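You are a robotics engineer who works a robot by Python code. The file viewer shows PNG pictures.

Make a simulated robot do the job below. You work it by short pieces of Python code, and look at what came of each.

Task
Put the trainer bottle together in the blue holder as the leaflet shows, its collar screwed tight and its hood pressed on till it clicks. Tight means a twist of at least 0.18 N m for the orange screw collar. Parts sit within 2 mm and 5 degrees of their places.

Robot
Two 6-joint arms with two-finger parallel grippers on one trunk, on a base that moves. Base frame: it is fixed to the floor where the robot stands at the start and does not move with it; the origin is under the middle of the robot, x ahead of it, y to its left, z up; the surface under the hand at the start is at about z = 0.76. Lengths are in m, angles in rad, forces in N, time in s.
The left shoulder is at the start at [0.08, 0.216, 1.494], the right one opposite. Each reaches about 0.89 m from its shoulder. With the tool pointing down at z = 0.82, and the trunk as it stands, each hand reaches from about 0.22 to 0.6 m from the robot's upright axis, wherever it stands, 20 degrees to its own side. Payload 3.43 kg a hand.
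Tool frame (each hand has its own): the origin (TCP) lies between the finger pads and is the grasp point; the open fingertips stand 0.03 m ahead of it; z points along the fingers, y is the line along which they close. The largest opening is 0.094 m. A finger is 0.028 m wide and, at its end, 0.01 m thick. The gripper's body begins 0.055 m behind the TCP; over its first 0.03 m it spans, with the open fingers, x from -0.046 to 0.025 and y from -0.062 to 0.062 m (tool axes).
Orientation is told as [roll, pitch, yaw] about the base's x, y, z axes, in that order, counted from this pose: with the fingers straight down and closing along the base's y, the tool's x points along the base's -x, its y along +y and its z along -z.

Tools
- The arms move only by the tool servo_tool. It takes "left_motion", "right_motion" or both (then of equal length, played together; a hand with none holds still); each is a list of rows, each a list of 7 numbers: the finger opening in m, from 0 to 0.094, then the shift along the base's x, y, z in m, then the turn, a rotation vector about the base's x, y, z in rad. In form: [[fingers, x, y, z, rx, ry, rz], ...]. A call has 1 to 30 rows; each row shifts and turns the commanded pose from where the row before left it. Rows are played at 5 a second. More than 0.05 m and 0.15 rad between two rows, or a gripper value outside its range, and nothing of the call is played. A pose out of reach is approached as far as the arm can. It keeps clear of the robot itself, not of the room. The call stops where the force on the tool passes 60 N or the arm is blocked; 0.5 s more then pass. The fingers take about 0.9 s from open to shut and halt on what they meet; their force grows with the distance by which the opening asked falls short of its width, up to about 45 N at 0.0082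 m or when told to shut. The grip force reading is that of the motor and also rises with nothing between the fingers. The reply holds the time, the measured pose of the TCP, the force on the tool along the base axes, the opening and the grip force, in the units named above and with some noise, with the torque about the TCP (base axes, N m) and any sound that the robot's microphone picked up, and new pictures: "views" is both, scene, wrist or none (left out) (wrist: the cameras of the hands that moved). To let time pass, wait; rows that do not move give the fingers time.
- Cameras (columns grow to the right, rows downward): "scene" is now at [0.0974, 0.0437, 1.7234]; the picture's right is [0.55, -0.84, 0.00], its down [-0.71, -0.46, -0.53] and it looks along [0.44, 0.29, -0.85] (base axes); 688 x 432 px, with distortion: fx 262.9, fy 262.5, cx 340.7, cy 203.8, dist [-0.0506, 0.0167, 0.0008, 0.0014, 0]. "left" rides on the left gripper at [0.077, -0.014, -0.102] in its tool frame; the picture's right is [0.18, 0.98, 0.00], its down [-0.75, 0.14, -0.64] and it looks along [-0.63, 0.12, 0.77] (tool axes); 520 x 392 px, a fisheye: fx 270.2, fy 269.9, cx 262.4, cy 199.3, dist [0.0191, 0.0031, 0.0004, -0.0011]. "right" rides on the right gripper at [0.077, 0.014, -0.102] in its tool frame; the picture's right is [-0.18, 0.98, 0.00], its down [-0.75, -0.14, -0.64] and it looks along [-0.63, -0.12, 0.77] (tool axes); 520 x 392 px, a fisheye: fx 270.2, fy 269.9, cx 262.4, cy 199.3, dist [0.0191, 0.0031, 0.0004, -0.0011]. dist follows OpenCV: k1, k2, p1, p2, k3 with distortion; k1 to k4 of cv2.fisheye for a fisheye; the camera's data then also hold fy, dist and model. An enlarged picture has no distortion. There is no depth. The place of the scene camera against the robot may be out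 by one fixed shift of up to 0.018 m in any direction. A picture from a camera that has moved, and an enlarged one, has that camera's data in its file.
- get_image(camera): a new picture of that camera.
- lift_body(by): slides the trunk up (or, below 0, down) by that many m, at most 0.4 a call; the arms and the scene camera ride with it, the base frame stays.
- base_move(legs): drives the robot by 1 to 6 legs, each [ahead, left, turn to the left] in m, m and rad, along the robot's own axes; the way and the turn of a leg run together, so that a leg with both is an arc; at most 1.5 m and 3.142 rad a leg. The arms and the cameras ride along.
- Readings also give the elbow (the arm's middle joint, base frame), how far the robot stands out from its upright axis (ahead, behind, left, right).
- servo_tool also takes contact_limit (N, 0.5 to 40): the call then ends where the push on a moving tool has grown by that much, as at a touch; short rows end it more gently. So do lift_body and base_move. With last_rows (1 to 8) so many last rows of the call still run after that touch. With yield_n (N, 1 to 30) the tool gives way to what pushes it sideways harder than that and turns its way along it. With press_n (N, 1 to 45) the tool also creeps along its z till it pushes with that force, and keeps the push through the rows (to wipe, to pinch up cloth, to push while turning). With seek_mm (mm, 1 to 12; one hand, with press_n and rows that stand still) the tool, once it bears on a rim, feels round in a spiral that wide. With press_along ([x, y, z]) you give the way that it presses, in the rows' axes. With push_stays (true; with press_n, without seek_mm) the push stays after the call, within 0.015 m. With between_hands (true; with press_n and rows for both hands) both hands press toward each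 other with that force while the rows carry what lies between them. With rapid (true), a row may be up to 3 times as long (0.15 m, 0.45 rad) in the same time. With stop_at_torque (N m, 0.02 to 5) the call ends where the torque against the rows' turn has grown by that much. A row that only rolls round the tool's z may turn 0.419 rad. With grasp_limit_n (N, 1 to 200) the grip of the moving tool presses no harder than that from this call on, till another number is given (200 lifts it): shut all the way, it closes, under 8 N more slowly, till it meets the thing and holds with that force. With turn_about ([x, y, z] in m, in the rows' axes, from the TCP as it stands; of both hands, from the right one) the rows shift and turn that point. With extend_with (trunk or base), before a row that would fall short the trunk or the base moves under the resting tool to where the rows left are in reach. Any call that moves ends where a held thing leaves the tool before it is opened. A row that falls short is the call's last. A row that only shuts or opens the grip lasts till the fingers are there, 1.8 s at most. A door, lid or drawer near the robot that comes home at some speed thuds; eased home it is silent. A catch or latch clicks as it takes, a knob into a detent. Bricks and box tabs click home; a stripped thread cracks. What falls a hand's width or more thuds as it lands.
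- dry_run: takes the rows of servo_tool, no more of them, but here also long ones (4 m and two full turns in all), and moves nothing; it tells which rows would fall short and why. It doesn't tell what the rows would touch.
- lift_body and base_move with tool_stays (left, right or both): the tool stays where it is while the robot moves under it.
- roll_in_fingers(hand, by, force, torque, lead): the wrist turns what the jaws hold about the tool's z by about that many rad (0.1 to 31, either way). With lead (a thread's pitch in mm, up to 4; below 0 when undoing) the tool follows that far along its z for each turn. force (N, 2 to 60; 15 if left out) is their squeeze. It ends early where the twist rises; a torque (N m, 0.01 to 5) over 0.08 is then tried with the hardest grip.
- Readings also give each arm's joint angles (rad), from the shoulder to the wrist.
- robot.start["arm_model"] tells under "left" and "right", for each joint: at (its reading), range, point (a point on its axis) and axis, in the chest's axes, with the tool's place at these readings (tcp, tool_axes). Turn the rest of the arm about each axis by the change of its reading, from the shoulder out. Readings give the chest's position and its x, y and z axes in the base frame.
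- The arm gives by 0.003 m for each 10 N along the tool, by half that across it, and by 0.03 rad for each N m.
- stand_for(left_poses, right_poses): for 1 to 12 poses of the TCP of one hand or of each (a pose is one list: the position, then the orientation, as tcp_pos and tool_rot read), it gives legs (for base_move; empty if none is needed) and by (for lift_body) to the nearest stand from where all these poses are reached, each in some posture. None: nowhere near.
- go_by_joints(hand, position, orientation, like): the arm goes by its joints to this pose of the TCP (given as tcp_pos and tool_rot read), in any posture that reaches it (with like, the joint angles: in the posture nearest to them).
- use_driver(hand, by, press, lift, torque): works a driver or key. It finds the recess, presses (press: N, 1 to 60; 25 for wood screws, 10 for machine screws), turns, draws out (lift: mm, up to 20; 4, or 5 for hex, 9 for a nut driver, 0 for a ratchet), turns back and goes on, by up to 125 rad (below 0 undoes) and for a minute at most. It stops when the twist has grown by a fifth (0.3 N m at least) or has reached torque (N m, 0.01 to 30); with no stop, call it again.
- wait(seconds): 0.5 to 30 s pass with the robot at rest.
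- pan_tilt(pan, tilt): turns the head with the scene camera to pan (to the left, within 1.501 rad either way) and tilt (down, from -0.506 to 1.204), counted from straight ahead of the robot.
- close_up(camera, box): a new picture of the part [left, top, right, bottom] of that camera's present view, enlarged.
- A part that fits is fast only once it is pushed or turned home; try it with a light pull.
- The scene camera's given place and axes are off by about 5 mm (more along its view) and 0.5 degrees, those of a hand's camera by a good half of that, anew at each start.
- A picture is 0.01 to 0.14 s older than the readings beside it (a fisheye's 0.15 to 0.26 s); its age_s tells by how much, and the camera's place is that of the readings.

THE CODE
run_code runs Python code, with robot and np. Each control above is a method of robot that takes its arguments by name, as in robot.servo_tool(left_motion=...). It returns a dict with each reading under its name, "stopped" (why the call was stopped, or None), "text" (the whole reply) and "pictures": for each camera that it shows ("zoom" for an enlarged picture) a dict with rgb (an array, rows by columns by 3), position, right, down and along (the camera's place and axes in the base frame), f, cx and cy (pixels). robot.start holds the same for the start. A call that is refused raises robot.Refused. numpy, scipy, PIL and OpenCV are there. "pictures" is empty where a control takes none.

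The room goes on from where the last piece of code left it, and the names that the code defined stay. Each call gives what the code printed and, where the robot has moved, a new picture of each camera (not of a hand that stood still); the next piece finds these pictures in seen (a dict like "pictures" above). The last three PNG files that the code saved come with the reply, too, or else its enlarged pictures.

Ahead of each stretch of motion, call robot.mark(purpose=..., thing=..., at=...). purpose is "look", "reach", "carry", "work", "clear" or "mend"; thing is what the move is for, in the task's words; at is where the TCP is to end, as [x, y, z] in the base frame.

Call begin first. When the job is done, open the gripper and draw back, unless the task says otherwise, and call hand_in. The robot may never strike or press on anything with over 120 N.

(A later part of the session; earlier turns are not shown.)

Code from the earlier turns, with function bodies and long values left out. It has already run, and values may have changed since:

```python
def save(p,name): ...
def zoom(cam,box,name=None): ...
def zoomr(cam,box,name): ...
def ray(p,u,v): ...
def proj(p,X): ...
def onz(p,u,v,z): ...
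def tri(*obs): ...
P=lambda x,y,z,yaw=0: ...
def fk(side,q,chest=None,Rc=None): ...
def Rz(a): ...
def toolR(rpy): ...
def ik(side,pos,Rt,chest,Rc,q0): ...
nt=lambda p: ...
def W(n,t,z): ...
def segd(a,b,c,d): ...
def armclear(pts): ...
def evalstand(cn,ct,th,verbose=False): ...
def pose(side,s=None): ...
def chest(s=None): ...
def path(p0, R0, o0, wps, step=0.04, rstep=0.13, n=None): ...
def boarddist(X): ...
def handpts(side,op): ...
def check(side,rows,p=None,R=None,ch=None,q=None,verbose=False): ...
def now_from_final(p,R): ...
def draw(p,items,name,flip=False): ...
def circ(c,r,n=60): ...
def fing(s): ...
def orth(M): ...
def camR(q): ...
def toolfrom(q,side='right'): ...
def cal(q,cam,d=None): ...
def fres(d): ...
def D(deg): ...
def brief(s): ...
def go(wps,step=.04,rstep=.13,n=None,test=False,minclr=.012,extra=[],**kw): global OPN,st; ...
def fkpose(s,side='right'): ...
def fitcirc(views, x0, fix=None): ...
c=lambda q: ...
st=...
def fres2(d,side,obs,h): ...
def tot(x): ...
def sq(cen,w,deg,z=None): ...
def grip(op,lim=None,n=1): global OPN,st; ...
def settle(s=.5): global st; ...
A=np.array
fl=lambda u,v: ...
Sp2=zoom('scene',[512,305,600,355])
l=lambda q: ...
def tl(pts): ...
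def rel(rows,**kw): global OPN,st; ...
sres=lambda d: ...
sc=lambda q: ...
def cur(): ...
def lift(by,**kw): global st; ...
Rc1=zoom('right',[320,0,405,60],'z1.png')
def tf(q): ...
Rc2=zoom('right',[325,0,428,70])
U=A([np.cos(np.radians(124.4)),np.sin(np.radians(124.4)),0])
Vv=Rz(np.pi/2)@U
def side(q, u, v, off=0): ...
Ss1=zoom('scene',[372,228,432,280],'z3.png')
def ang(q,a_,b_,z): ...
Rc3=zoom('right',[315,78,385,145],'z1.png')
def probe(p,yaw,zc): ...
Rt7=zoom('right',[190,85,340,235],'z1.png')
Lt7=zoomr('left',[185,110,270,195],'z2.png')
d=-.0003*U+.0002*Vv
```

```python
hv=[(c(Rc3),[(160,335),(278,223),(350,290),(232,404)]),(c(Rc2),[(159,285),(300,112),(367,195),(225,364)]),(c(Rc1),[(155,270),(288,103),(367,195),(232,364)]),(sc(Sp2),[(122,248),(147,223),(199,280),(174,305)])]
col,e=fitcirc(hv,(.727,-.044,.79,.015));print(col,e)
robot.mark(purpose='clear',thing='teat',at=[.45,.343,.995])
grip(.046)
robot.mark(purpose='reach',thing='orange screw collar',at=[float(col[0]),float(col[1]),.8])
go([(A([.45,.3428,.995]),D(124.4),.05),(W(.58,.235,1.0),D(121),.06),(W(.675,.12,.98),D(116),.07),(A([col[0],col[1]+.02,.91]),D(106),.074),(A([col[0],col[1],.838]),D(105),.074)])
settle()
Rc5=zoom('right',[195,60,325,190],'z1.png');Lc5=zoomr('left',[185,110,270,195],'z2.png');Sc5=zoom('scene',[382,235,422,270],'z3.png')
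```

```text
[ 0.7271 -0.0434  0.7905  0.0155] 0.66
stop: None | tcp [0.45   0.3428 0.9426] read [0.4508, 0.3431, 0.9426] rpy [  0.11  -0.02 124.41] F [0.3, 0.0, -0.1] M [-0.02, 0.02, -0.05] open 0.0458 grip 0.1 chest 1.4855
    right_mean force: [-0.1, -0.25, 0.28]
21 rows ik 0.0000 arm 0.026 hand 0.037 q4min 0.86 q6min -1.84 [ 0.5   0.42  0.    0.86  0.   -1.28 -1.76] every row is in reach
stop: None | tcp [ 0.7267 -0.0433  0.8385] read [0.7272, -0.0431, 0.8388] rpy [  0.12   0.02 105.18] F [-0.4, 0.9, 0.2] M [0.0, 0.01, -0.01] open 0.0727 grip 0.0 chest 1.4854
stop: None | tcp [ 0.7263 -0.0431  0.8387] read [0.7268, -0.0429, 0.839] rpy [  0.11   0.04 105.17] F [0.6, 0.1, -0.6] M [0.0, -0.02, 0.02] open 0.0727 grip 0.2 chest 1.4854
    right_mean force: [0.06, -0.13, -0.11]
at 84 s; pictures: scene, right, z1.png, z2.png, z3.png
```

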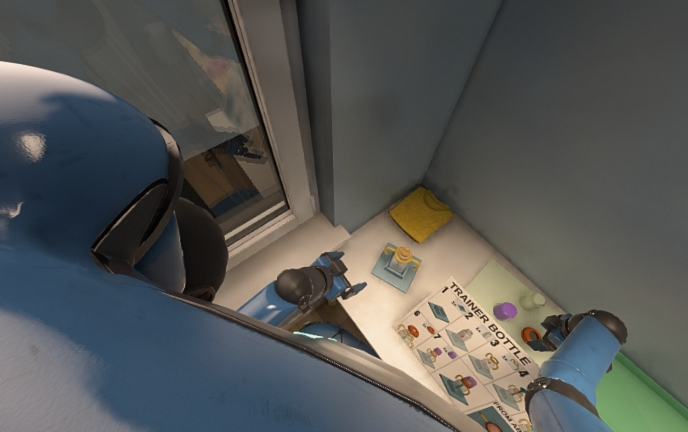

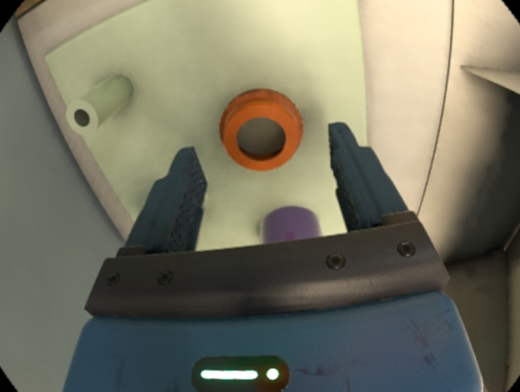

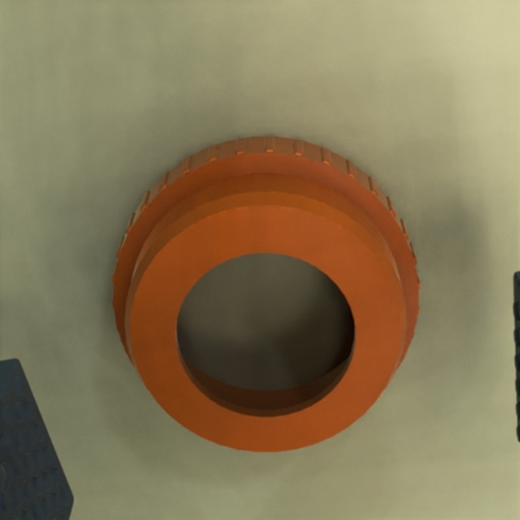

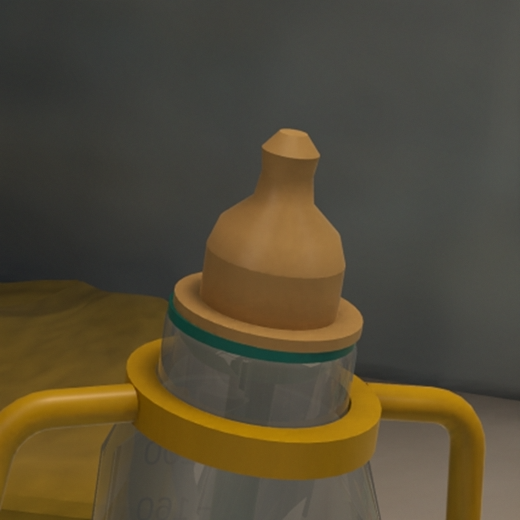

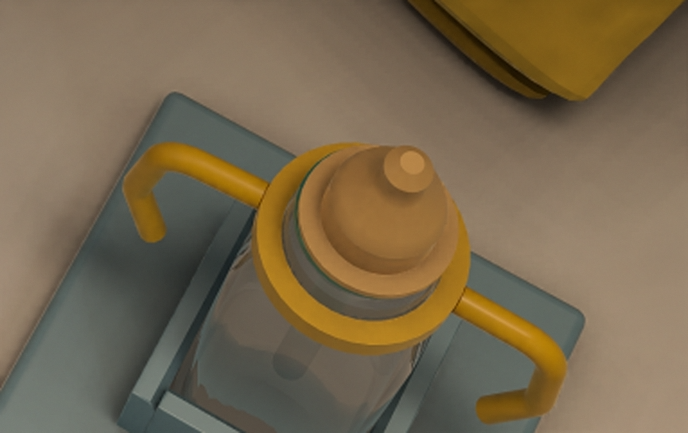

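```python
h5=[(177,333),(266,253),(355,331),(267,416)]
for z in (.789,.7905,.792): print(fitcirc([(c(Rc5),h5)],(.727,-.044,.79,.015),{2:z}))
kt=[(113,300),(420,297),(128,235),(165,188),(215,162),(272,153),(325,163),(372,191),(404,235)]
for z in (.777,.779,.781): print('band top',fitcirc([(c(Rc5),kt)],(.727,-.044,.79,.03),{2:z}))
print('band bottom',fitcirc([(c(Rc5),[(168,173),(215,146),(268,137),(322,147),(368,175)])],(.727,-.044,.79,.03),{2:.7675}))
print(toolfrom(Rc5)[0],cur()[0])
print('teat',side(Lc5,175,288),side(Lc5,363,322),'disc',side(Lc5,169,299),side(Lc5,358,333),'ring top',side(Lc5,128,367),side(Lc5,382,412))
print(tri((l(Lc5),*fl(293,132)),(sc(Sc5),412,162)))
```

```text
(array([ 0.727 , -0.0432,  0.789 ,  0.0155]), 0.03)
(array([ 0.7271, -0.044 ,  0.7905,  0.0154]), 0.03)
(array([ 0.7271, -0.0448,  0.792 ,  0.0152]), 0.03)
band top (array([ 0.7269, -0.0428,  0.777 ,  0.0281]), 0.1)
band top (array([ 0.727 , -0.0438,  0.779 ,  0.0278]), 0.1)
band top (array([ 0.7271, -0.0448,  0.781 ,  0.0274]), 0.1)
band bottom (array([ 0.7268, -0.0425,  0.7675,  0.0282]), 0.01)
[ 0.7257 -0.0433  0.8385] [ 0.7263 -0.0431  0.8387]
teat [0.0211 0.9133] [-0.0252  0.9061] disc [0.0221 0.9108] [-0.0244  0.9035] ring top [0.0293 0.8953] [-0.0337  0.8847]
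(array([0.4494, 0.3416, 0.9492]), [0.0005, 0.0005])
at 84 s; pictures: none, as the robot has not moved
```

```python
p,R=cur()
go([(p+[.0013,-.0003,-.039],D(105),.069)],step=.012)
grip(0,28); settle()
Rc6=zoom('right',[180,70,350,240],'z1.png')
```

```text
5 rows ik 0.0000 arm 0.024 hand 0.131 q4min 0.53 q6min -1.26 [ 0.5   0.53  0.    0.53 -0.   -1.06 -1.76] every row is in reach
stop: None | tcp [ 0.728  -0.0432  0.7996] read [0.7285, -0.0431, 0.7995] rpy [ -0.2    0.33 105.17] F [-0.2, 0.0, 0.3] M [-0.01, -0.03, -0.03] open 0.0699 grip 0.1 chest 1.4854
stop: None | tcp [ 0.7277 -0.0429  0.7993] read [0.7282, -0.0432, 0.7993] rpy [ -0.31   0.34 104.63] F [-0.3, -0.2, -0.5] M [0.0, -0.01, -0.02] open 0.054 grip 24.6 chest 1.486
    right_mean force: [-0.13, -0.16, -0.09]
stop: None | tcp [ 0.7276 -0.0428  0.7992] read [0.7281, -0.0431, 0.7992] rpy [ -0.24   0.34 104.63] F [0.6, 0.4, 0.8] M [0.01, 0.05, 0.02] open 0.054 grip 24.0 chest 1.486
    right_mean force: [-0.01, -0.26, -0.32]
at 88 s; pictures: scene, right, z1.png
```

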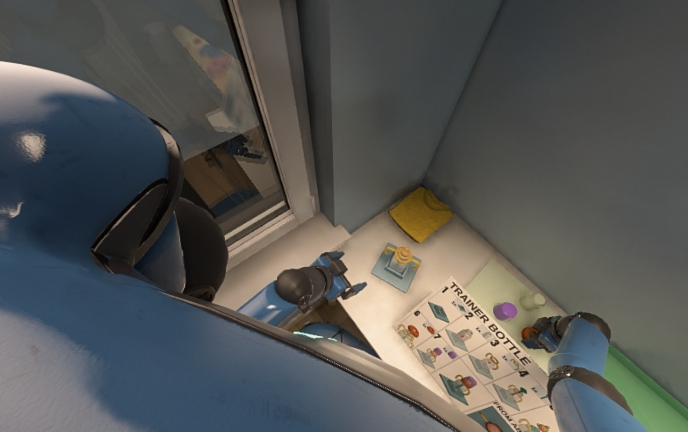

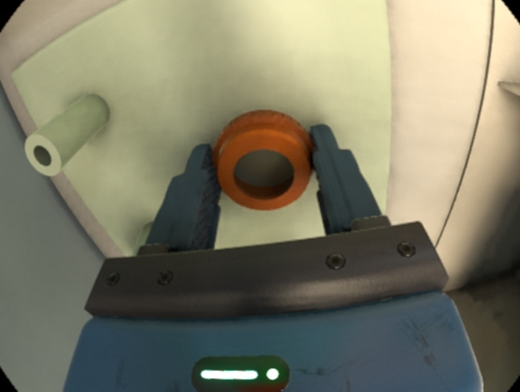

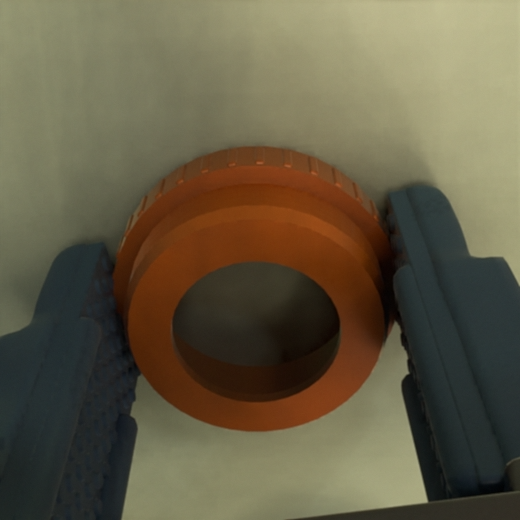

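```python
h6=[(172,329),(255,262),(340,326),(258,402)]
print(fitcirc([(tf(Rc6),h6)],(0,0,-.009,.0154),{3:.0154}),fitcirc([(tf(Rc6),h6)],(0,0,-.009,.0154),{2:-.009}))
robot.mark(purpose='carry',thing='orange screw collar',at=[.45,.3427,.93])
p,R=cur()
go([(p+[0,.004,.085],D(105),0),(W(.675,.12,.985),D(116),0),(W(.58,.232,1.0),D(122),0),(A([.4498,.3427,.998]),D(124.4),0),(A([.4498,.3427,.958]),D(124.4),0)])
settle()
Rc7=zoom('right',[180,70,350,240],'z1.png');Lc7=zoomr('left',[185,110,270,195],'z2.png')
```

```text
(array([-0.001 ,  0.0003, -0.0081,  0.0154]), 0.08) (array([-0.0003,  0.0002, -0.009 ,  0.0155]), 0.08)
22 rows ik 0.0000 arm 0.024 hand 0.031 q4min 0.73 q6min -1.84 [-0.57  0.3   0.    1.42  0.   -1.72 -1.04] every row is in reach
stop: None | tcp [0.4503 0.3418 0.9586] read [0.4509, 0.3421, 0.9583] rpy [  0.23  -0.32 124.4 ] F [-0.1, 0.0, 0.3] M [0.06, -0.02, 0.02] open 0.054 grip 24.3 chest 1.486
stop: None | tcp [0.4504 0.342  0.9588] read [0.451, 0.3423, 0.9585] rpy [  0.24  -0.31 124.4 ] F [-0.9, 0.0, 0.3] M [-0.01, 0.02, -0.01] open 0.054 grip 25.3 chest 1.486
    right_mean force: [-0.05, 0.04, 0.22]
at 93 s; pictures: scene, right, z1.png, z2.png
```

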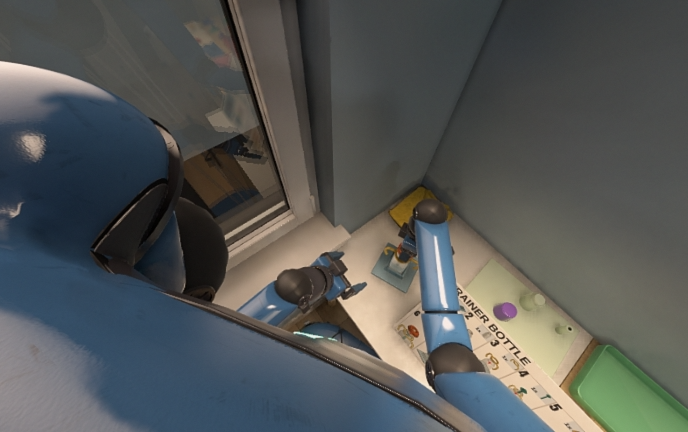

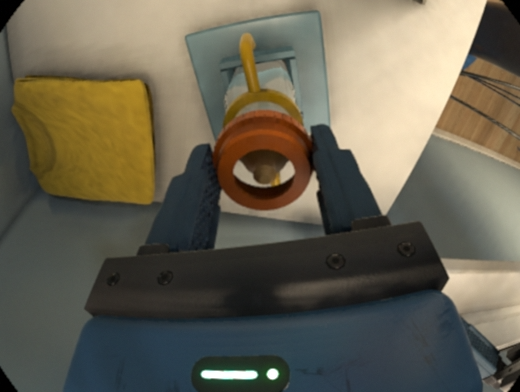

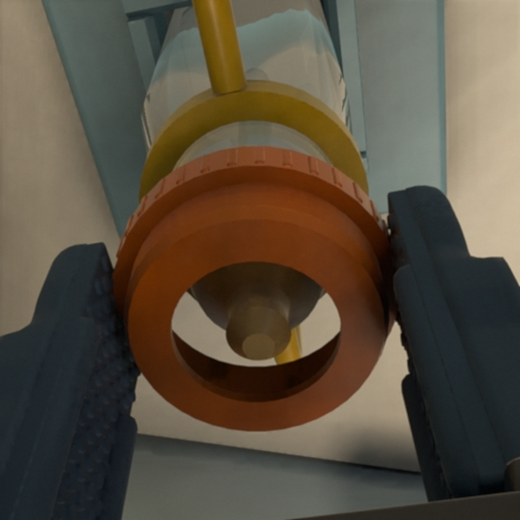

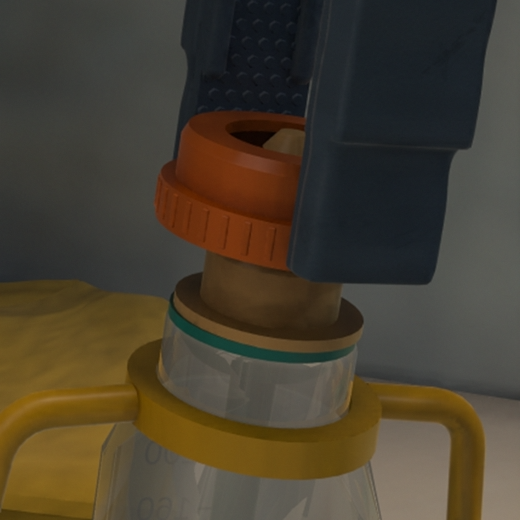

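```python
print('tip',onz(tf(Rc7),259,346,-.0093))
print('neck/ring',fitcirc([(tf(Rc7),[(175,167),(205,135),(255,120),(300,133),(330,163)])],(0,0,-.06,.02),{2:-.0672}))
print('collar left',side(Lc7,155,213),'ring left',side(Lc7,128,367))
cb=[fl(*x) for x in [(155,213),(170,231),(205,250),(250,263),(286,269)]]
rb=[fl(*x) for x in [(135,424),(170,447),(220,466),(290,477),(345,470),(372,449)]]
a_=fitcirc([(l(Lc7),cb)],(.45,.342,.926,.028),{3:.0277});b_=fitcirc([(l(Lc7),rb)],(.45,.342,.884,.028),{3:.028});print(a_,b_,(a_[0][:3]-b_[0][:3])@U)
```

```text
tip [ 0.0019  0.0003 -0.0093]
neck/ring (array([ 0.0017, -0.0006, -0.0672,  0.0213]), 0.07)
collar left [0.0282 0.9299] ring left [0.0295 0.8953]
(array([0.4728, 0.3453, 0.9199, 0.0277]), 0.25) (array([0.4529, 0.3424, 0.8824, 0.028 ]), 0.14) -0.008777567242164504
at 93 s; pictures: none, as the robot has not moved
```

```python
p,R=cur(); t=p+.0013*U-.0003*Vv
go([(t-[0,0,.006],D(124.4),0),(A([t[0],t[1],.923]),D(124.4),0)],step=.003,contact_limit=4,minclr=.008)
settle()
Rc8=zoom('right',[180,70,350,240],'z1.png');Lc8=zoomr('left',[185,110,270,195],'z2.png')
```

```text
15 rows ik 0.0000 arm 0.084 hand 0.018 q4min 1.31 q6min -1.72 [-0.57  0.31  0.    1.31  0.   -1.61 -1.04] every row is in reach
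stop: stopped in row 13 (right hand): the force on the tool changed by as much as was asked; the commanded pose now lies on the row's line, as far along as the tool got | tcp [0.4498 0.3435 0.93  ] read [0.45, 0.3434, 0.9301] rpy [ -0.03   0.24 124.44] F [-0.6, 0.0, 1.8] M [-0.06, 0.02, -0.01] open 0.054 grip 24.2 chest 1.486
    stopped in row 13 (right hand): the force on the tool changed by as much as was asked; the commanded pose now lies on the row's line, as far along as the tool got
stop: None | tcp [0.4498 0.3434 0.93  ] read [0.4499, 0.3433, 0.9301] rpy [ -0.11   0.24 124.44] F [-0.9, -0.8, 0.9] M [0.01, 0.03, 0.0] open 0.054 grip 24.7 chest 1.486
    right_mean force: [-0.22, 0.06, 0.92]
at 97 s; pictures: scene, right, z1.png, z2.png
```

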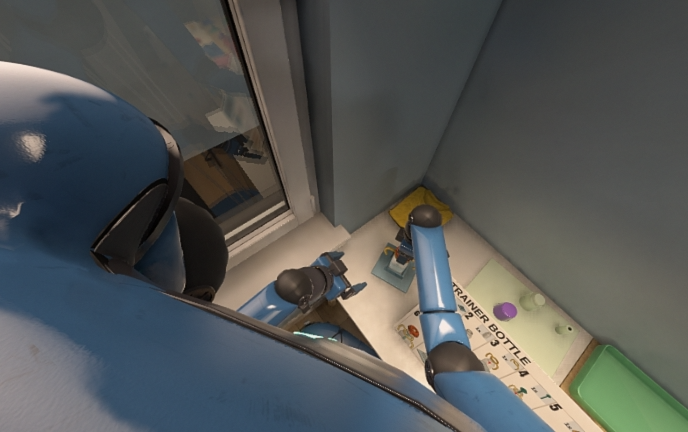

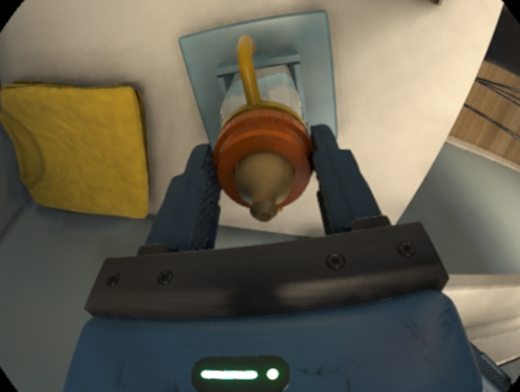

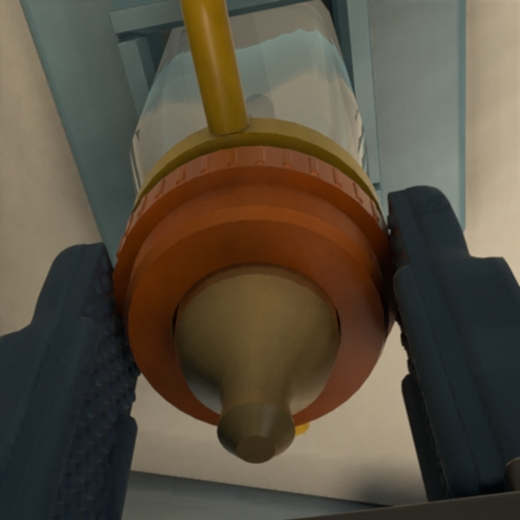

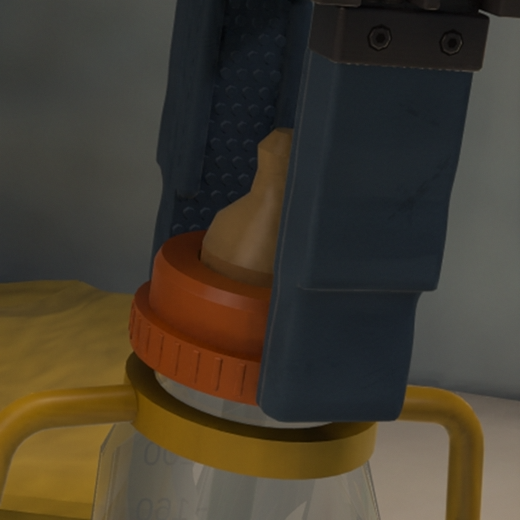

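```python
robot.mark(purpose='work',thing='orange screw collar',at=[.4498,.3434,.925])
rows=[[0,0,0,0,0,0,-a] for a in [.08,.14]+[.2]*17+[.12,.06]]
print(robot.dry_run(right_motion=rows)['text'])
rel(rows,press_n=4,stop_at_torque=.22)
settle()
Rc9=zoom('right',[180,70,350,240],'z1.png');Lc9=zoomr('left',[185,110,270,195],'z2.png')
```

```text
every row is in reach
stop: None | tcp [0.4498 0.3456 0.9273] read [0.449, 0.3458, 0.9274] rpy [ -0.26  -0.   -93.52] F [0.2, 0.3, 3.8] M [-0.01, 0.02, -0.02] open 0.054 grip 25.1 chest 1.486
stop: None | tcp [0.45   0.3456 0.9273] read [0.4491, 0.3458, 0.9274] rpy [ -0.26  -0.   -93.57] F [0.7, 1.0, 4.1] M [-0.01, 0.02, -0.01] open 0.054 grip 24.2 chest 1.486
    right_mean force: [0.15, 0.53, 4.06]
at 102 s; pictures: scene, right, z1.png, z2.png
```

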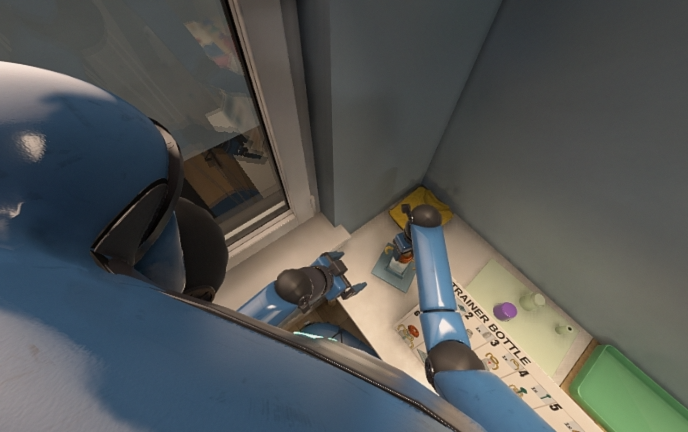

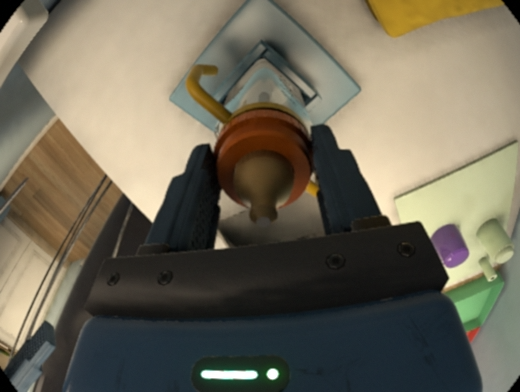

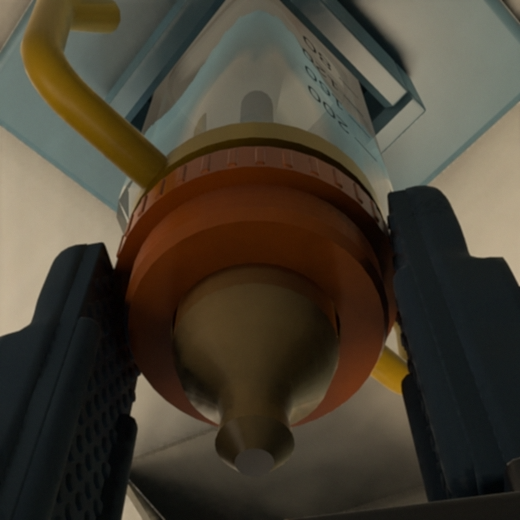

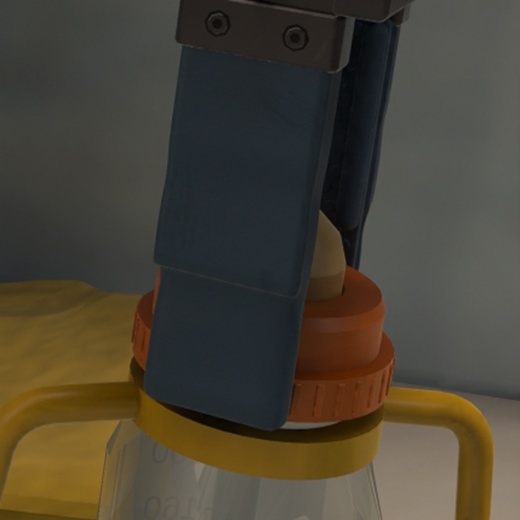

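```python
Rw=zoom('right',[160,0,370,210],'z1.png'); Sw=zoom('scene',[372,235,428,285],'z2.png');Lw=zoomr('left',[175,60,290,160],'z3.png')
```

```text
at 102 s; pictures: z1.png, z2.png, z3.png
```

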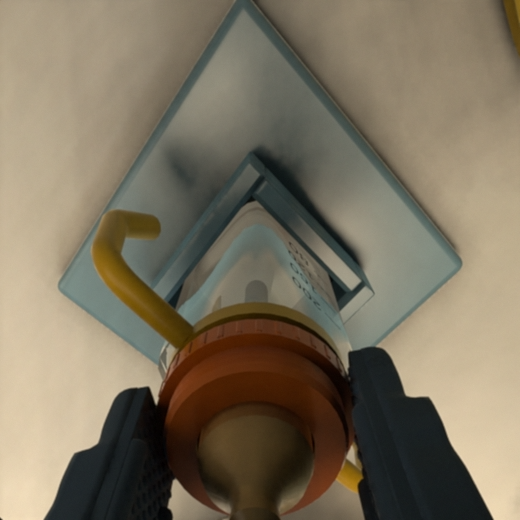

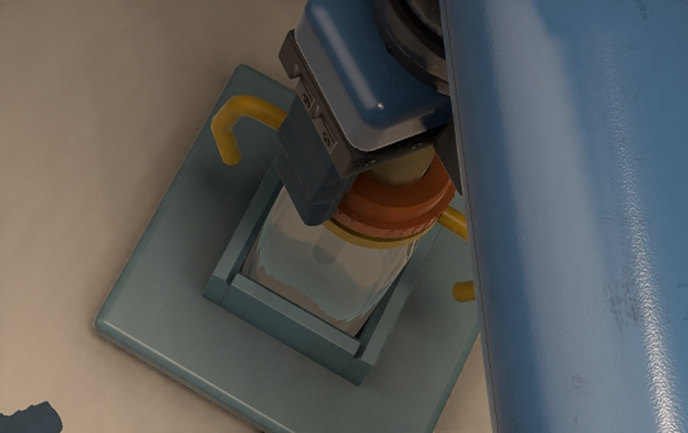

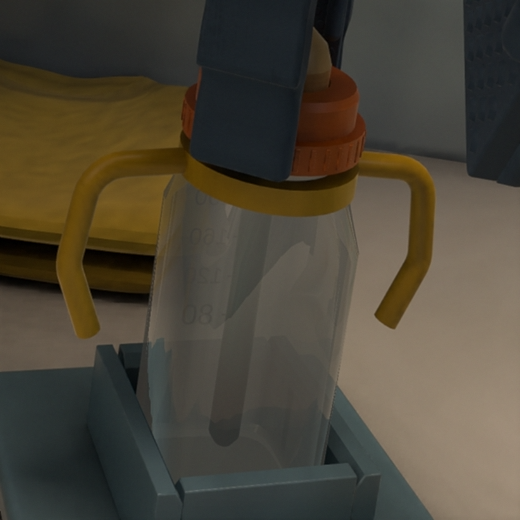

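```python
print('tips now',ang(sc(Sw),(232,157),(462,292),.835),'before',ang(sc(Sc5),(152,230),(488,410),.835))
print('holder',ang(sc(Sw),(213,272),(377,364),.803),ang(sc(Sw),(203,295),(362,384),.774))
print('right cam handle',ang(c(Rc9),(62,85),(400,378),.887),'holder',ang(c(Rw),(253,152),(374,293),.803),ang(c(Rw),(250,0),(462,263),.773))
print('bottle bottom',ang(sc(Sw),(262,275),(340,326),.775), ang(sc(Ss1),(272,280),(350,325),.775))
```

```text
tips now 122.78 before 125.31
holder 124.84 125.07
right cam handle 121.94 holder 121.61 123.89
bottle bottom 120.38 123.54
at 102 s; pictures: none, as the robot has not moved
```

```python
robot.mark(purpose='work',thing='orange screw collar',at=[.4498,.344,.924])
back=[.15,.3]+[.4]*12+[.28,.12]
rows=[[.067,0,-.001/16,.0012/16,0,0,a] for a in back]
print(np.degrees(sum(back)),robot.dry_run(right_motion=rows)['text']); check('right',rows)
grip(.067)
print(st['right_joint angles'])
p,R=cur(); dz=.9275-p[2]
rows=[[.067,0,-.001/16,dz/16,0,0,a] for a in back]
rel(rows)
grip(0,12); settle()
Rc10=zoom('right',[180,70,350,240],'z1.png');Lc10=zoomr('left',[185,110,270,195],'z2.png')
```

```text
323.7211542489151 every row is in reach
right 16 rows; ikerr 0.0000 arm clr 0.087 hand clr 0.016 q [-0.57  0.31  0.    1.32  0.01 -1.63 -2.88]
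stop: None | tcp [0.4496 0.3449 0.9267] read [0.4492, 0.3459, 0.9272] rpy [ -0.31   0.03 -93.74] F [0.6, 0.4, 0.8] M [0.0, 0.02, -0.02] open 0.0667 grip 0.0 chest 1.486
    right_mean force: [0.12, 0.23, 0.13]
[-0.565, 0.316, 0.0, 1.307, 0.003, -1.627, 2.77]
stop: None | tcp [0.4497 0.3419 0.9267] read [0.4499, 0.3418, 0.9265] rpy [   0.04    0.05 -129.46] F [0.2, -0.2, -1.3] M [0.0, -0.01, 0.0] open 0.0667 grip 0.1 chest 1.486
stop: None | tcp [0.4498 0.3424 0.9269] read [0.45, 0.3423, 0.9267] rpy [   0.05    0.04 -129.47] F [-0.4, -0.1, 0.2] M [-0.04, -0.02, 0.01] open 0.055 grip 12.6 chest 1.486
    right_mean force: [-0.29, -0.03, 0.36]
stop: None | tcp [0.4492 0.3429 0.9269] read [0.4499, 0.3423, 0.9267] rpy [   0.07    0.01 -129.45] F [-0.9, -0.5, 0.7] M [-0.02, -0.03, 0.01] open 0.055 grip 12.1 chest 1.486
    right_mean force: [-0.27, -0.07, 0.67]
at 109 s; pictures: scene, right, z1.png, z2.png
```

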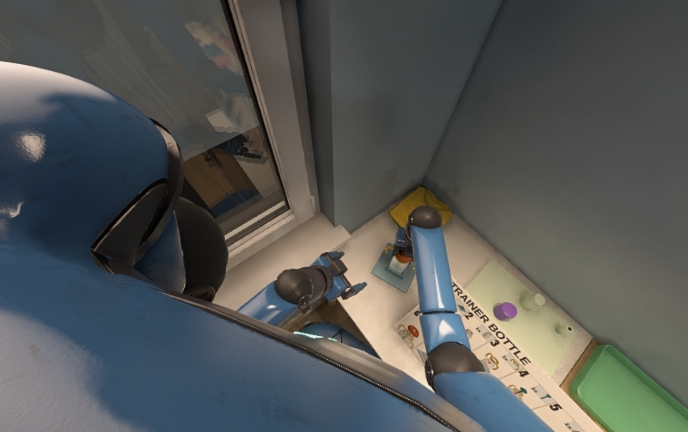

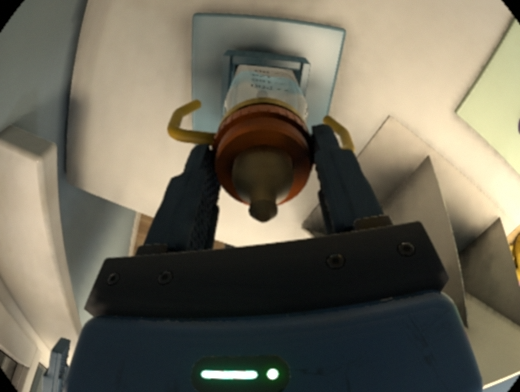

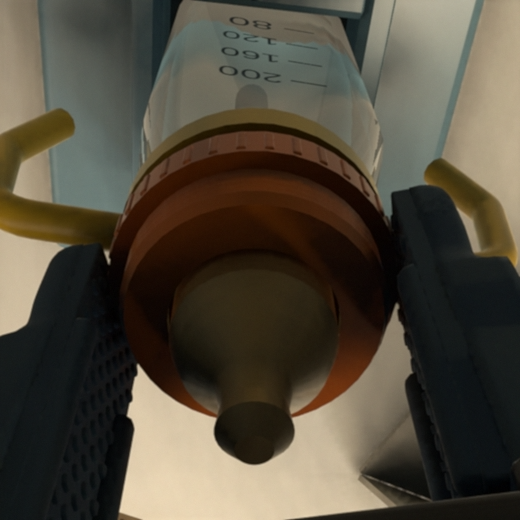

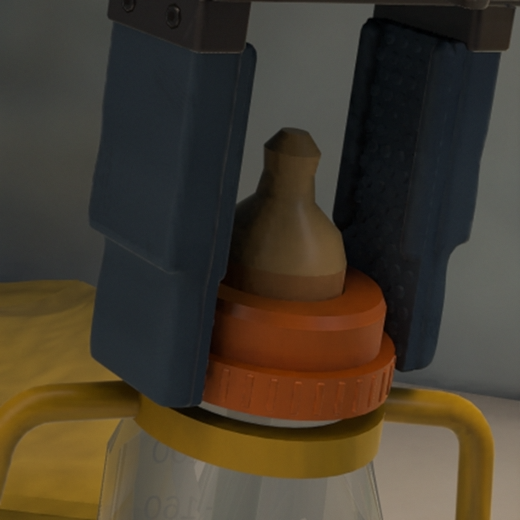

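```python
t1=onz(tf(Rc8),255,449,.0193);t2=onz(tf(Rc9),255,462,.022);t3=onz(tf(Rc10),254,449,.0225);print(t1,t2,t3)
b1=onz(tf(Rc9),258,147,-.0325);b3=onz(tf(Rc10),254,131,-.032);print(b1,b3)
off=((t3-t2)+(b3-b1))/2+[-.0003,0,0]; off[1:]=0; print(off)
ta=Rz(np.radians(-129.5))@off
rows=[[0,0,0,0,0,0,-a] for a in [.08]+[.15]*14+[.12]*15]
rel(rows,press_n=3,stop_at_torque=.12,turn_about=[float(x) for x in ta])
settle()
Rc11=zoom('right',[180,70,350,240],'z1.png');Lc11=zoomr('left',[185,110,270,195],'z2.png');Sw=zoom('scene',[372,235,428,285],'z3.png')
```

```text
[ 0.0009 -0.0003  0.0193] [ 0.001  -0.0003  0.022 ] [-0.0022  0.0001  0.0225]
[-0.0262  0.0054 -0.0325] [-0.0295  0.0052 -0.032 ]
[-0.0035  0.      0.    ]
stop: None | tcp [0.455  0.345  0.9256] read [0.4548, 0.3452, 0.9252] rpy [-0.52 -0.13  2.48] F [-0.9, -0.7, 2.7] M [-0.13, 0.0, 0.05] open 0.0552 grip 11.5 chest 1.486
stop: None | tcp [0.455  0.3451 0.9256] read [0.4548, 0.3452, 0.9252] rpy [-0.52 -0.16  2.43] F [-0.9, -0.5, 2.7] M [-0.1, 0.0, 0.01] open 0.0551 grip 11.1 chest 1.486
    right_mean force: [-1.07, -0.75, 3.04]
at 115 s; pictures: scene, right, z1.png, z2.png, z3.png
```

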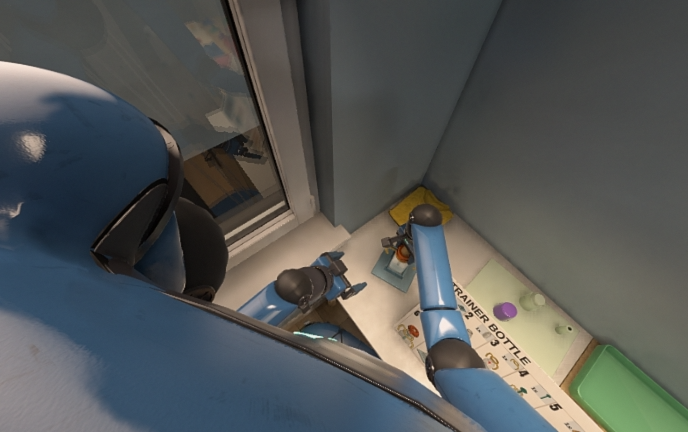

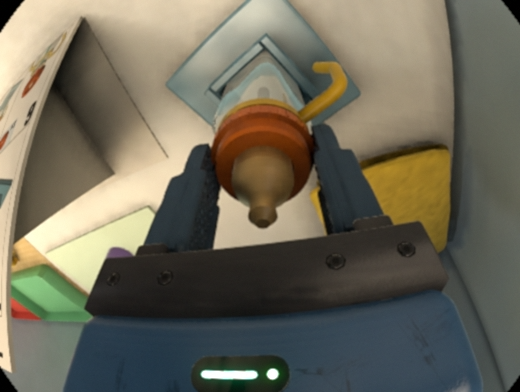

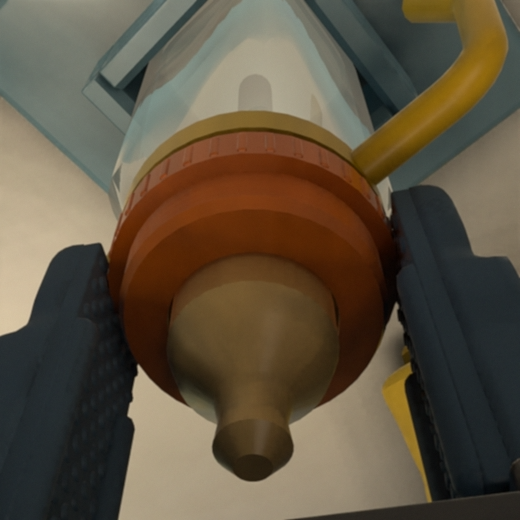

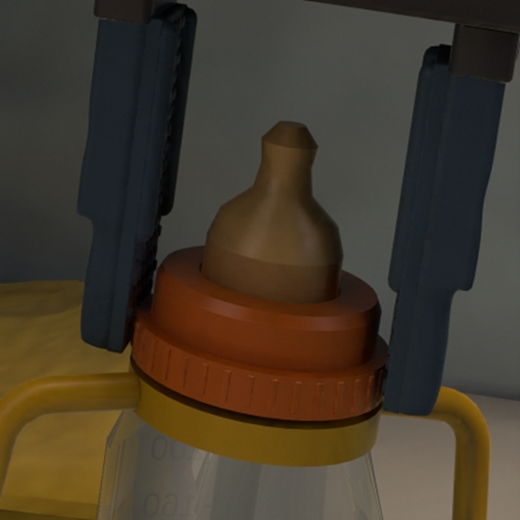

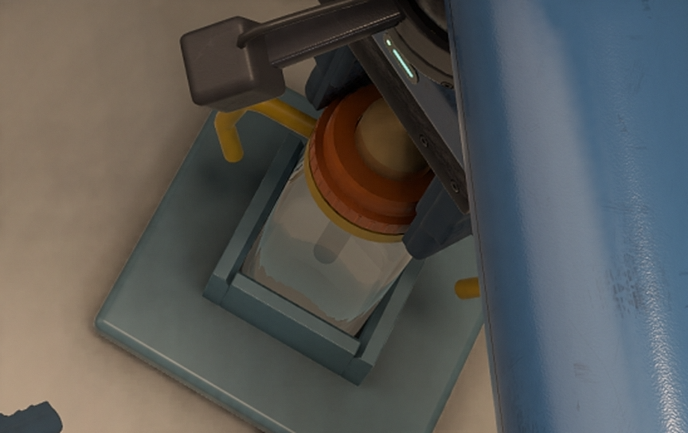

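```python
ta=Rz(np.radians(2.4))@A([-.003,0,0])
rows=[[0,-.0003,-.0002,0,0,0,-.08]]*4+[[0,0,0,0,0,0,-.08]]*6+[[0,0,0,0,0,0,-.055]]*19
rel(rows,press_n=7,stop_at_torque=.13,turn_about=[float(x) for x in ta],grasp_limit_n=16)
settle()
Rc12=zoom('right',[180,70,350,240],'z1.png');Lc12=zoomr('left',[185,110,270,195],'z2.png');Sw=zoom('scene',[372,235,428,285],'z3.png')
print(st['right_joint angles'])
```

```text
stop: stopped in row 29 (right hand): the torque grew by the amount asked; the commanded pose is now the measured one | tcp [0.4498 0.3408 0.9237] read [0.4494, 0.3398, 0.9244] rpy [ -0.3    0.04 -99.2 ] F [0.5, 0.5, 1.0] M [-0.02, 0.0, 0.06] open 0.0551 grip 13.1 chest 1.4859
    stopped in row 29 (right hand): the torque grew by the amount asked; the commanded pose is now the measured one
stop: None | tcp [0.4496 0.3408 0.9237] read [0.4493, 0.3398, 0.9244] rpy [ -0.28   0.04 -99.2 ] F [0.1, 0.7, -0.1] M [-0.01, 0.03, 0.02] open 0.0551 grip 12.7 chest 1.486
    right_mean force: [-0.35, 0.18, 0.22]
[-0.562, 0.307, 0.0, 1.309, 0.005, -1.616, 2.862]
at 122 s; pictures: scene, right, z1.png, z2.png, z3.png
```

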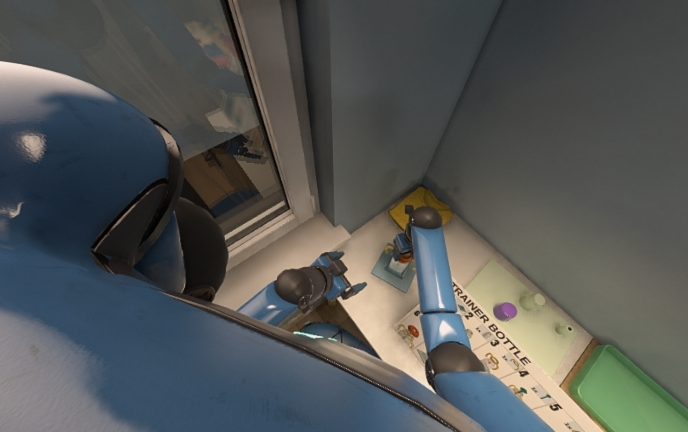

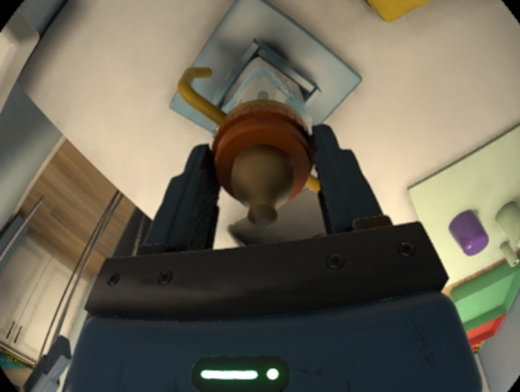

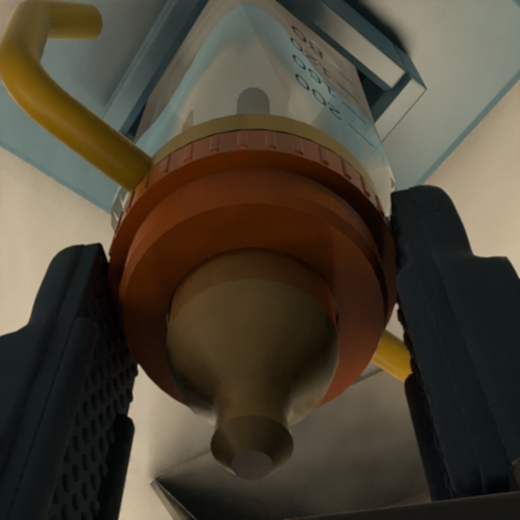

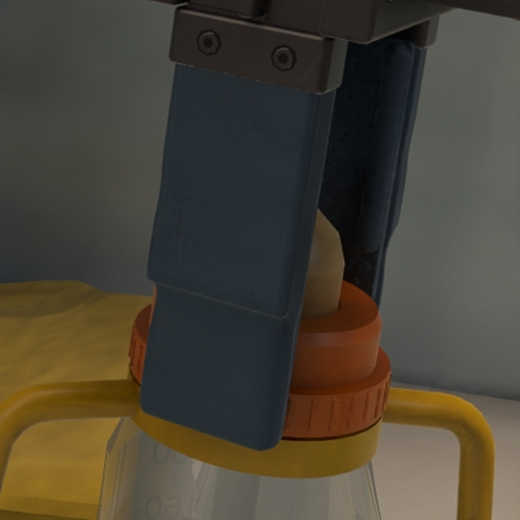

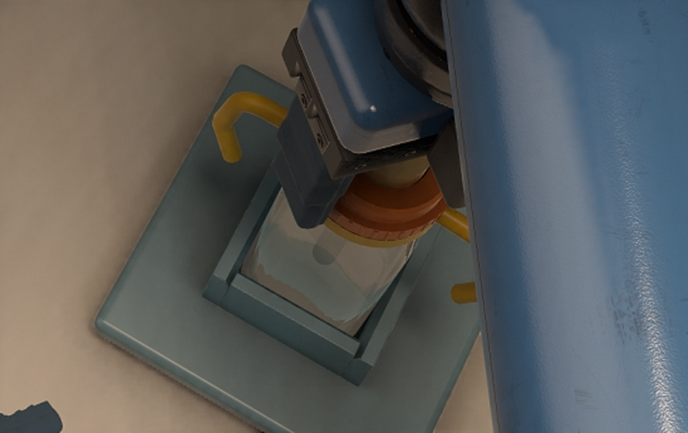

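```python
grip(.067)
back=[.15,.3]+[.4]*8+[.3,.15]
rel([[.067,.0006/12,.0033/12,.0004/12,0,0,a] for a in back])
grip(0,30); settle(1.0)
M0=st['right_moment'][2]
rel([[0,0,0,0,0,0,-.02]]*30,press_n=5,stop_at_torque=.28)
Rc13=zoom('right',[180,70,350,240],'z1.png');Lc13=zoomr('left',[185,110,270,195],'z2.png');Sw=zoom('scene',[372,235,428,285],'z3.png')
```

```text
stop: None | tcp [0.4497 0.3409 0.9236] read [0.4493, 0.3399, 0.9243] rpy [ -0.27   0.03 -99.2 ] F [0.1, 0.2, -0.5] M [-0.02, 0.0, 0.01] open 0.0668 grip 0.0 chest 1.486
    right_mean force: [-0.13, 0.07, 0.55]
stop: None | tcp [0.45   0.345  0.9234] read [0.4499, 0.3458, 0.9237] rpy [ -0.29   0.08 136.  ] F [-0.5, 0.0, -0.2] M [0.0, -0.04, -0.03] open 0.0668 grip 0.0 chest 1.486
stop: None | tcp [0.4498 0.3448 0.9232] read [0.4498, 0.3456, 0.9235] rpy [ -0.28   0.06 135.73] F [0.3, -0.4, 0.3] M [0.0, -0.02, -0.02] open 0.0553 grip 25.7 chest 1.486
    right_mean force: [0.0, -0.24, 0.08]
stop: None | tcp [0.4499 0.3448 0.9232] read [0.4498, 0.3456, 0.9235] rpy [ -0.28   0.07 135.73] F [0.1, -0.2, -0.1] M [0.02, 0.01, 0.03] open 0.0553 grip 26.1 chest 1.486
    right_mean force: [-0.05, -0.44, 0.73]
stop: stopped in row 12 (right hand): the torque grew by the amount asked; the commanded pose is now the measured one | tcp [0.4497 0.3448 0.9234] read [0.4501, 0.3444, 0.9235] rpy [ -0.7    0.26 124.06] F [1.1, -1.1, 0.3] M [0.02, -0.05, 0.04] open 0.0553 grip 25.9 chest 1.4859
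    stopped in row 12 (right hand): the torque grew by the amount asked; the commanded pose is now the measured one
at 132 s; pictures: scene, right, z1.png, z2.png, z3.png
```

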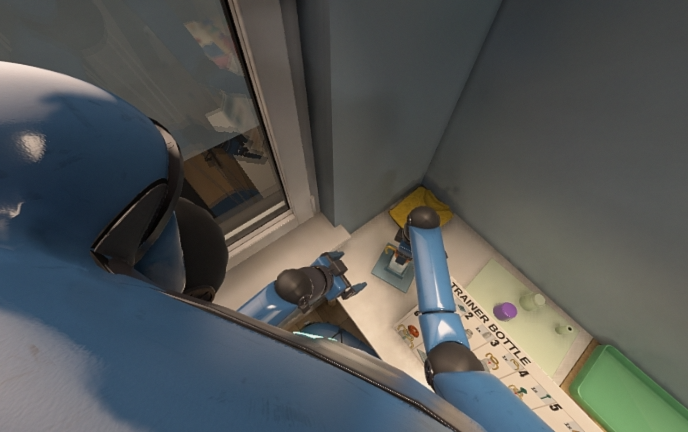

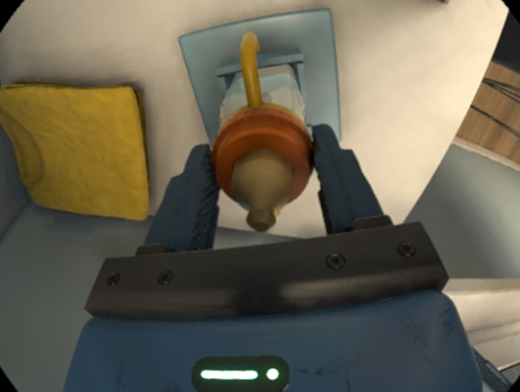

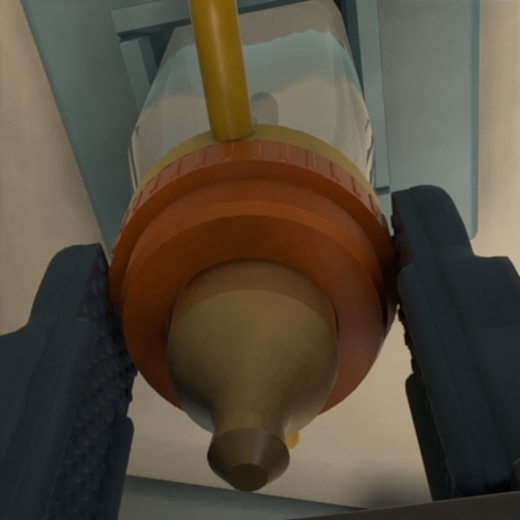

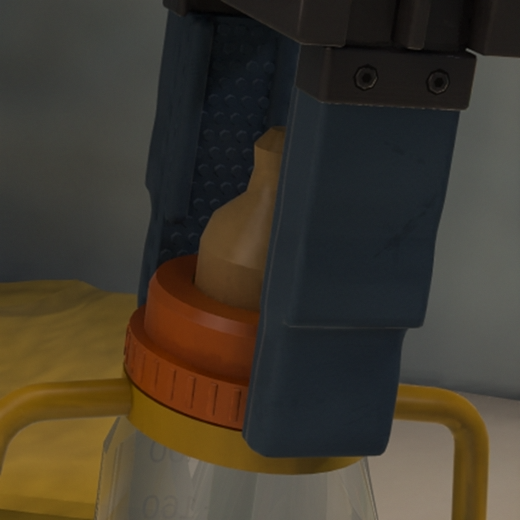

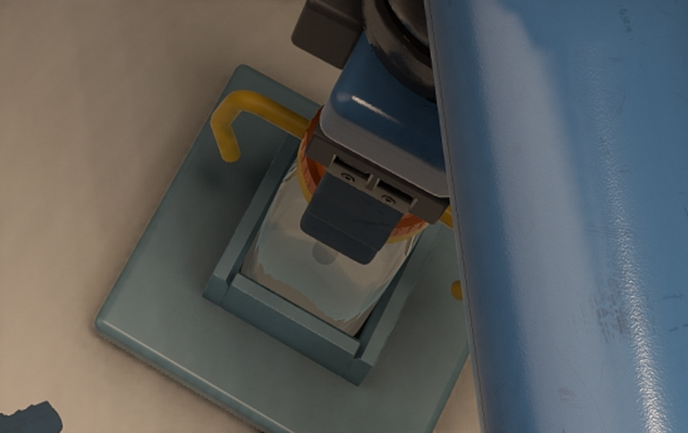

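```python
rel([[0,0,0,0,0,0,-.012]]*3+[[0,0,0,0,0,0,0]]*2)
ms=[st['right_moment'][2]]
for i in range(2):
    st=robot.wait(seconds=.5); ms.append(st['right_moment'][2])
print(ms)
Rw=zoom('right',[185,5,335,140],'z1.png')
```

```text
stop: None | tcp [0.4493 0.3448 0.9234] read [0.45, 0.3445, 0.9235] rpy [ -0.74   0.35 122.57] F [-0.3, -0.5, -0.2] M [0.02, 0.0, 0.18] open 0.0553 grip 25.4 chest 1.486
    right_mean force: [-0.66, -1.17, 0.44]
[0.18, 0.17, 0.15]
at 134 s; pictures: scene, z1.png
```

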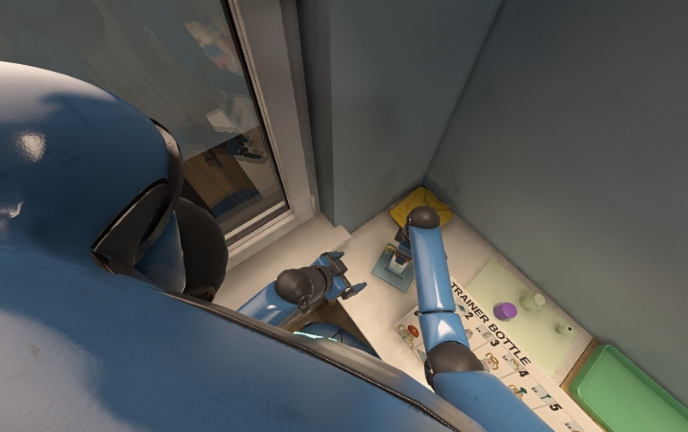

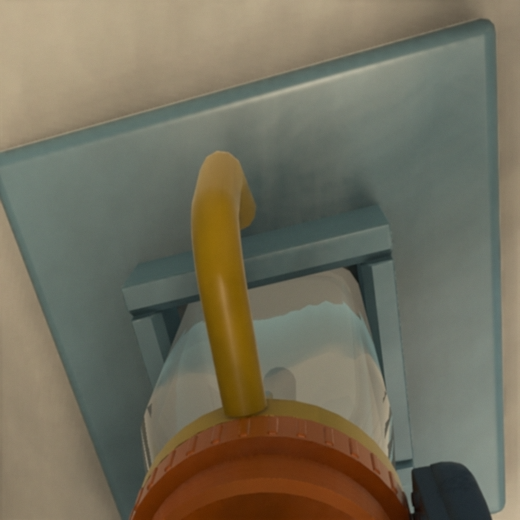

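```python
rel([[0,0,0,0,0,0,-.012]]*4+[[0,0,0,0,0,0,0]])
ms=[st['right_moment'][2]]
for i in range(2):
    st=robot.wait(seconds=.5); ms.append(st['right_moment'][2])
print(ms)
Rw2=zoom('right',[185,5,335,140],'z1.png')
print('handle',ang(c(Rw),(244,405),(215,230),.887),'holder',ang(c(Rw),(123,289),(389,224),.803))
```

```text
stop: None | tcp [0.4496 0.3446 0.923 ] read [0.4499, 0.3446, 0.9235] rpy [ -0.81   0.42 120.11] F [-0.3, -0.8, 0.8] M [0.0, -0.09, 0.3] open 0.0553 grip 25.5 chest 1.486
[0.3, 0.2, 0.14]
handle 120.16 holder 34.22
at 137 s; pictures: scene, z1.png
```

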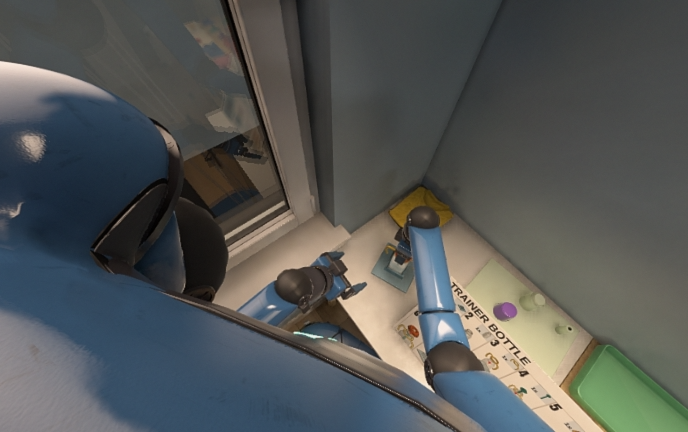

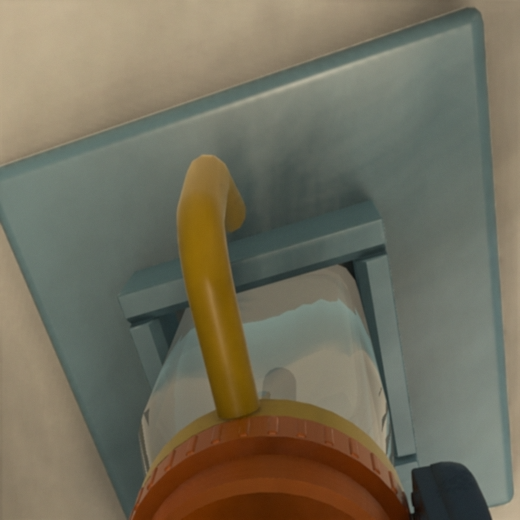

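```python
for q,uv,cen in [(Rw2,(202,235),None)]:
    h=onz(c(q),*uv,.887); rc=fitcirc([(c(q),[(150,468),(175,437),(205,414),(275,399),(320,407),(352,425)])],(.45,.34,.884,.028),{2:.884,3:.028}); print(h,rc)
    d=rc[0][:2]-h[:2]; print('ring',np.degrees(np.arctan2(d[1],d[0])),'holder',ang(c(q),(119,297),(383,219),.803)+90,'bottle',ang(c(q),(245,290),(325,267),.774)+90)
Sw=zoom('scene',[372,235,428,285],'z1.png');Lw=zoomr('left',[175,60,290,160],'z2.png')
```

```text
[0.4788 0.2961 0.887 ] (array([0.4501, 0.3444, 0.884 , 0.028 ]), 0.14)
ring 120.79725125438057 holder 124.11 bottle 124.08
at 137 s; pictures: z1.png, z2.png
```

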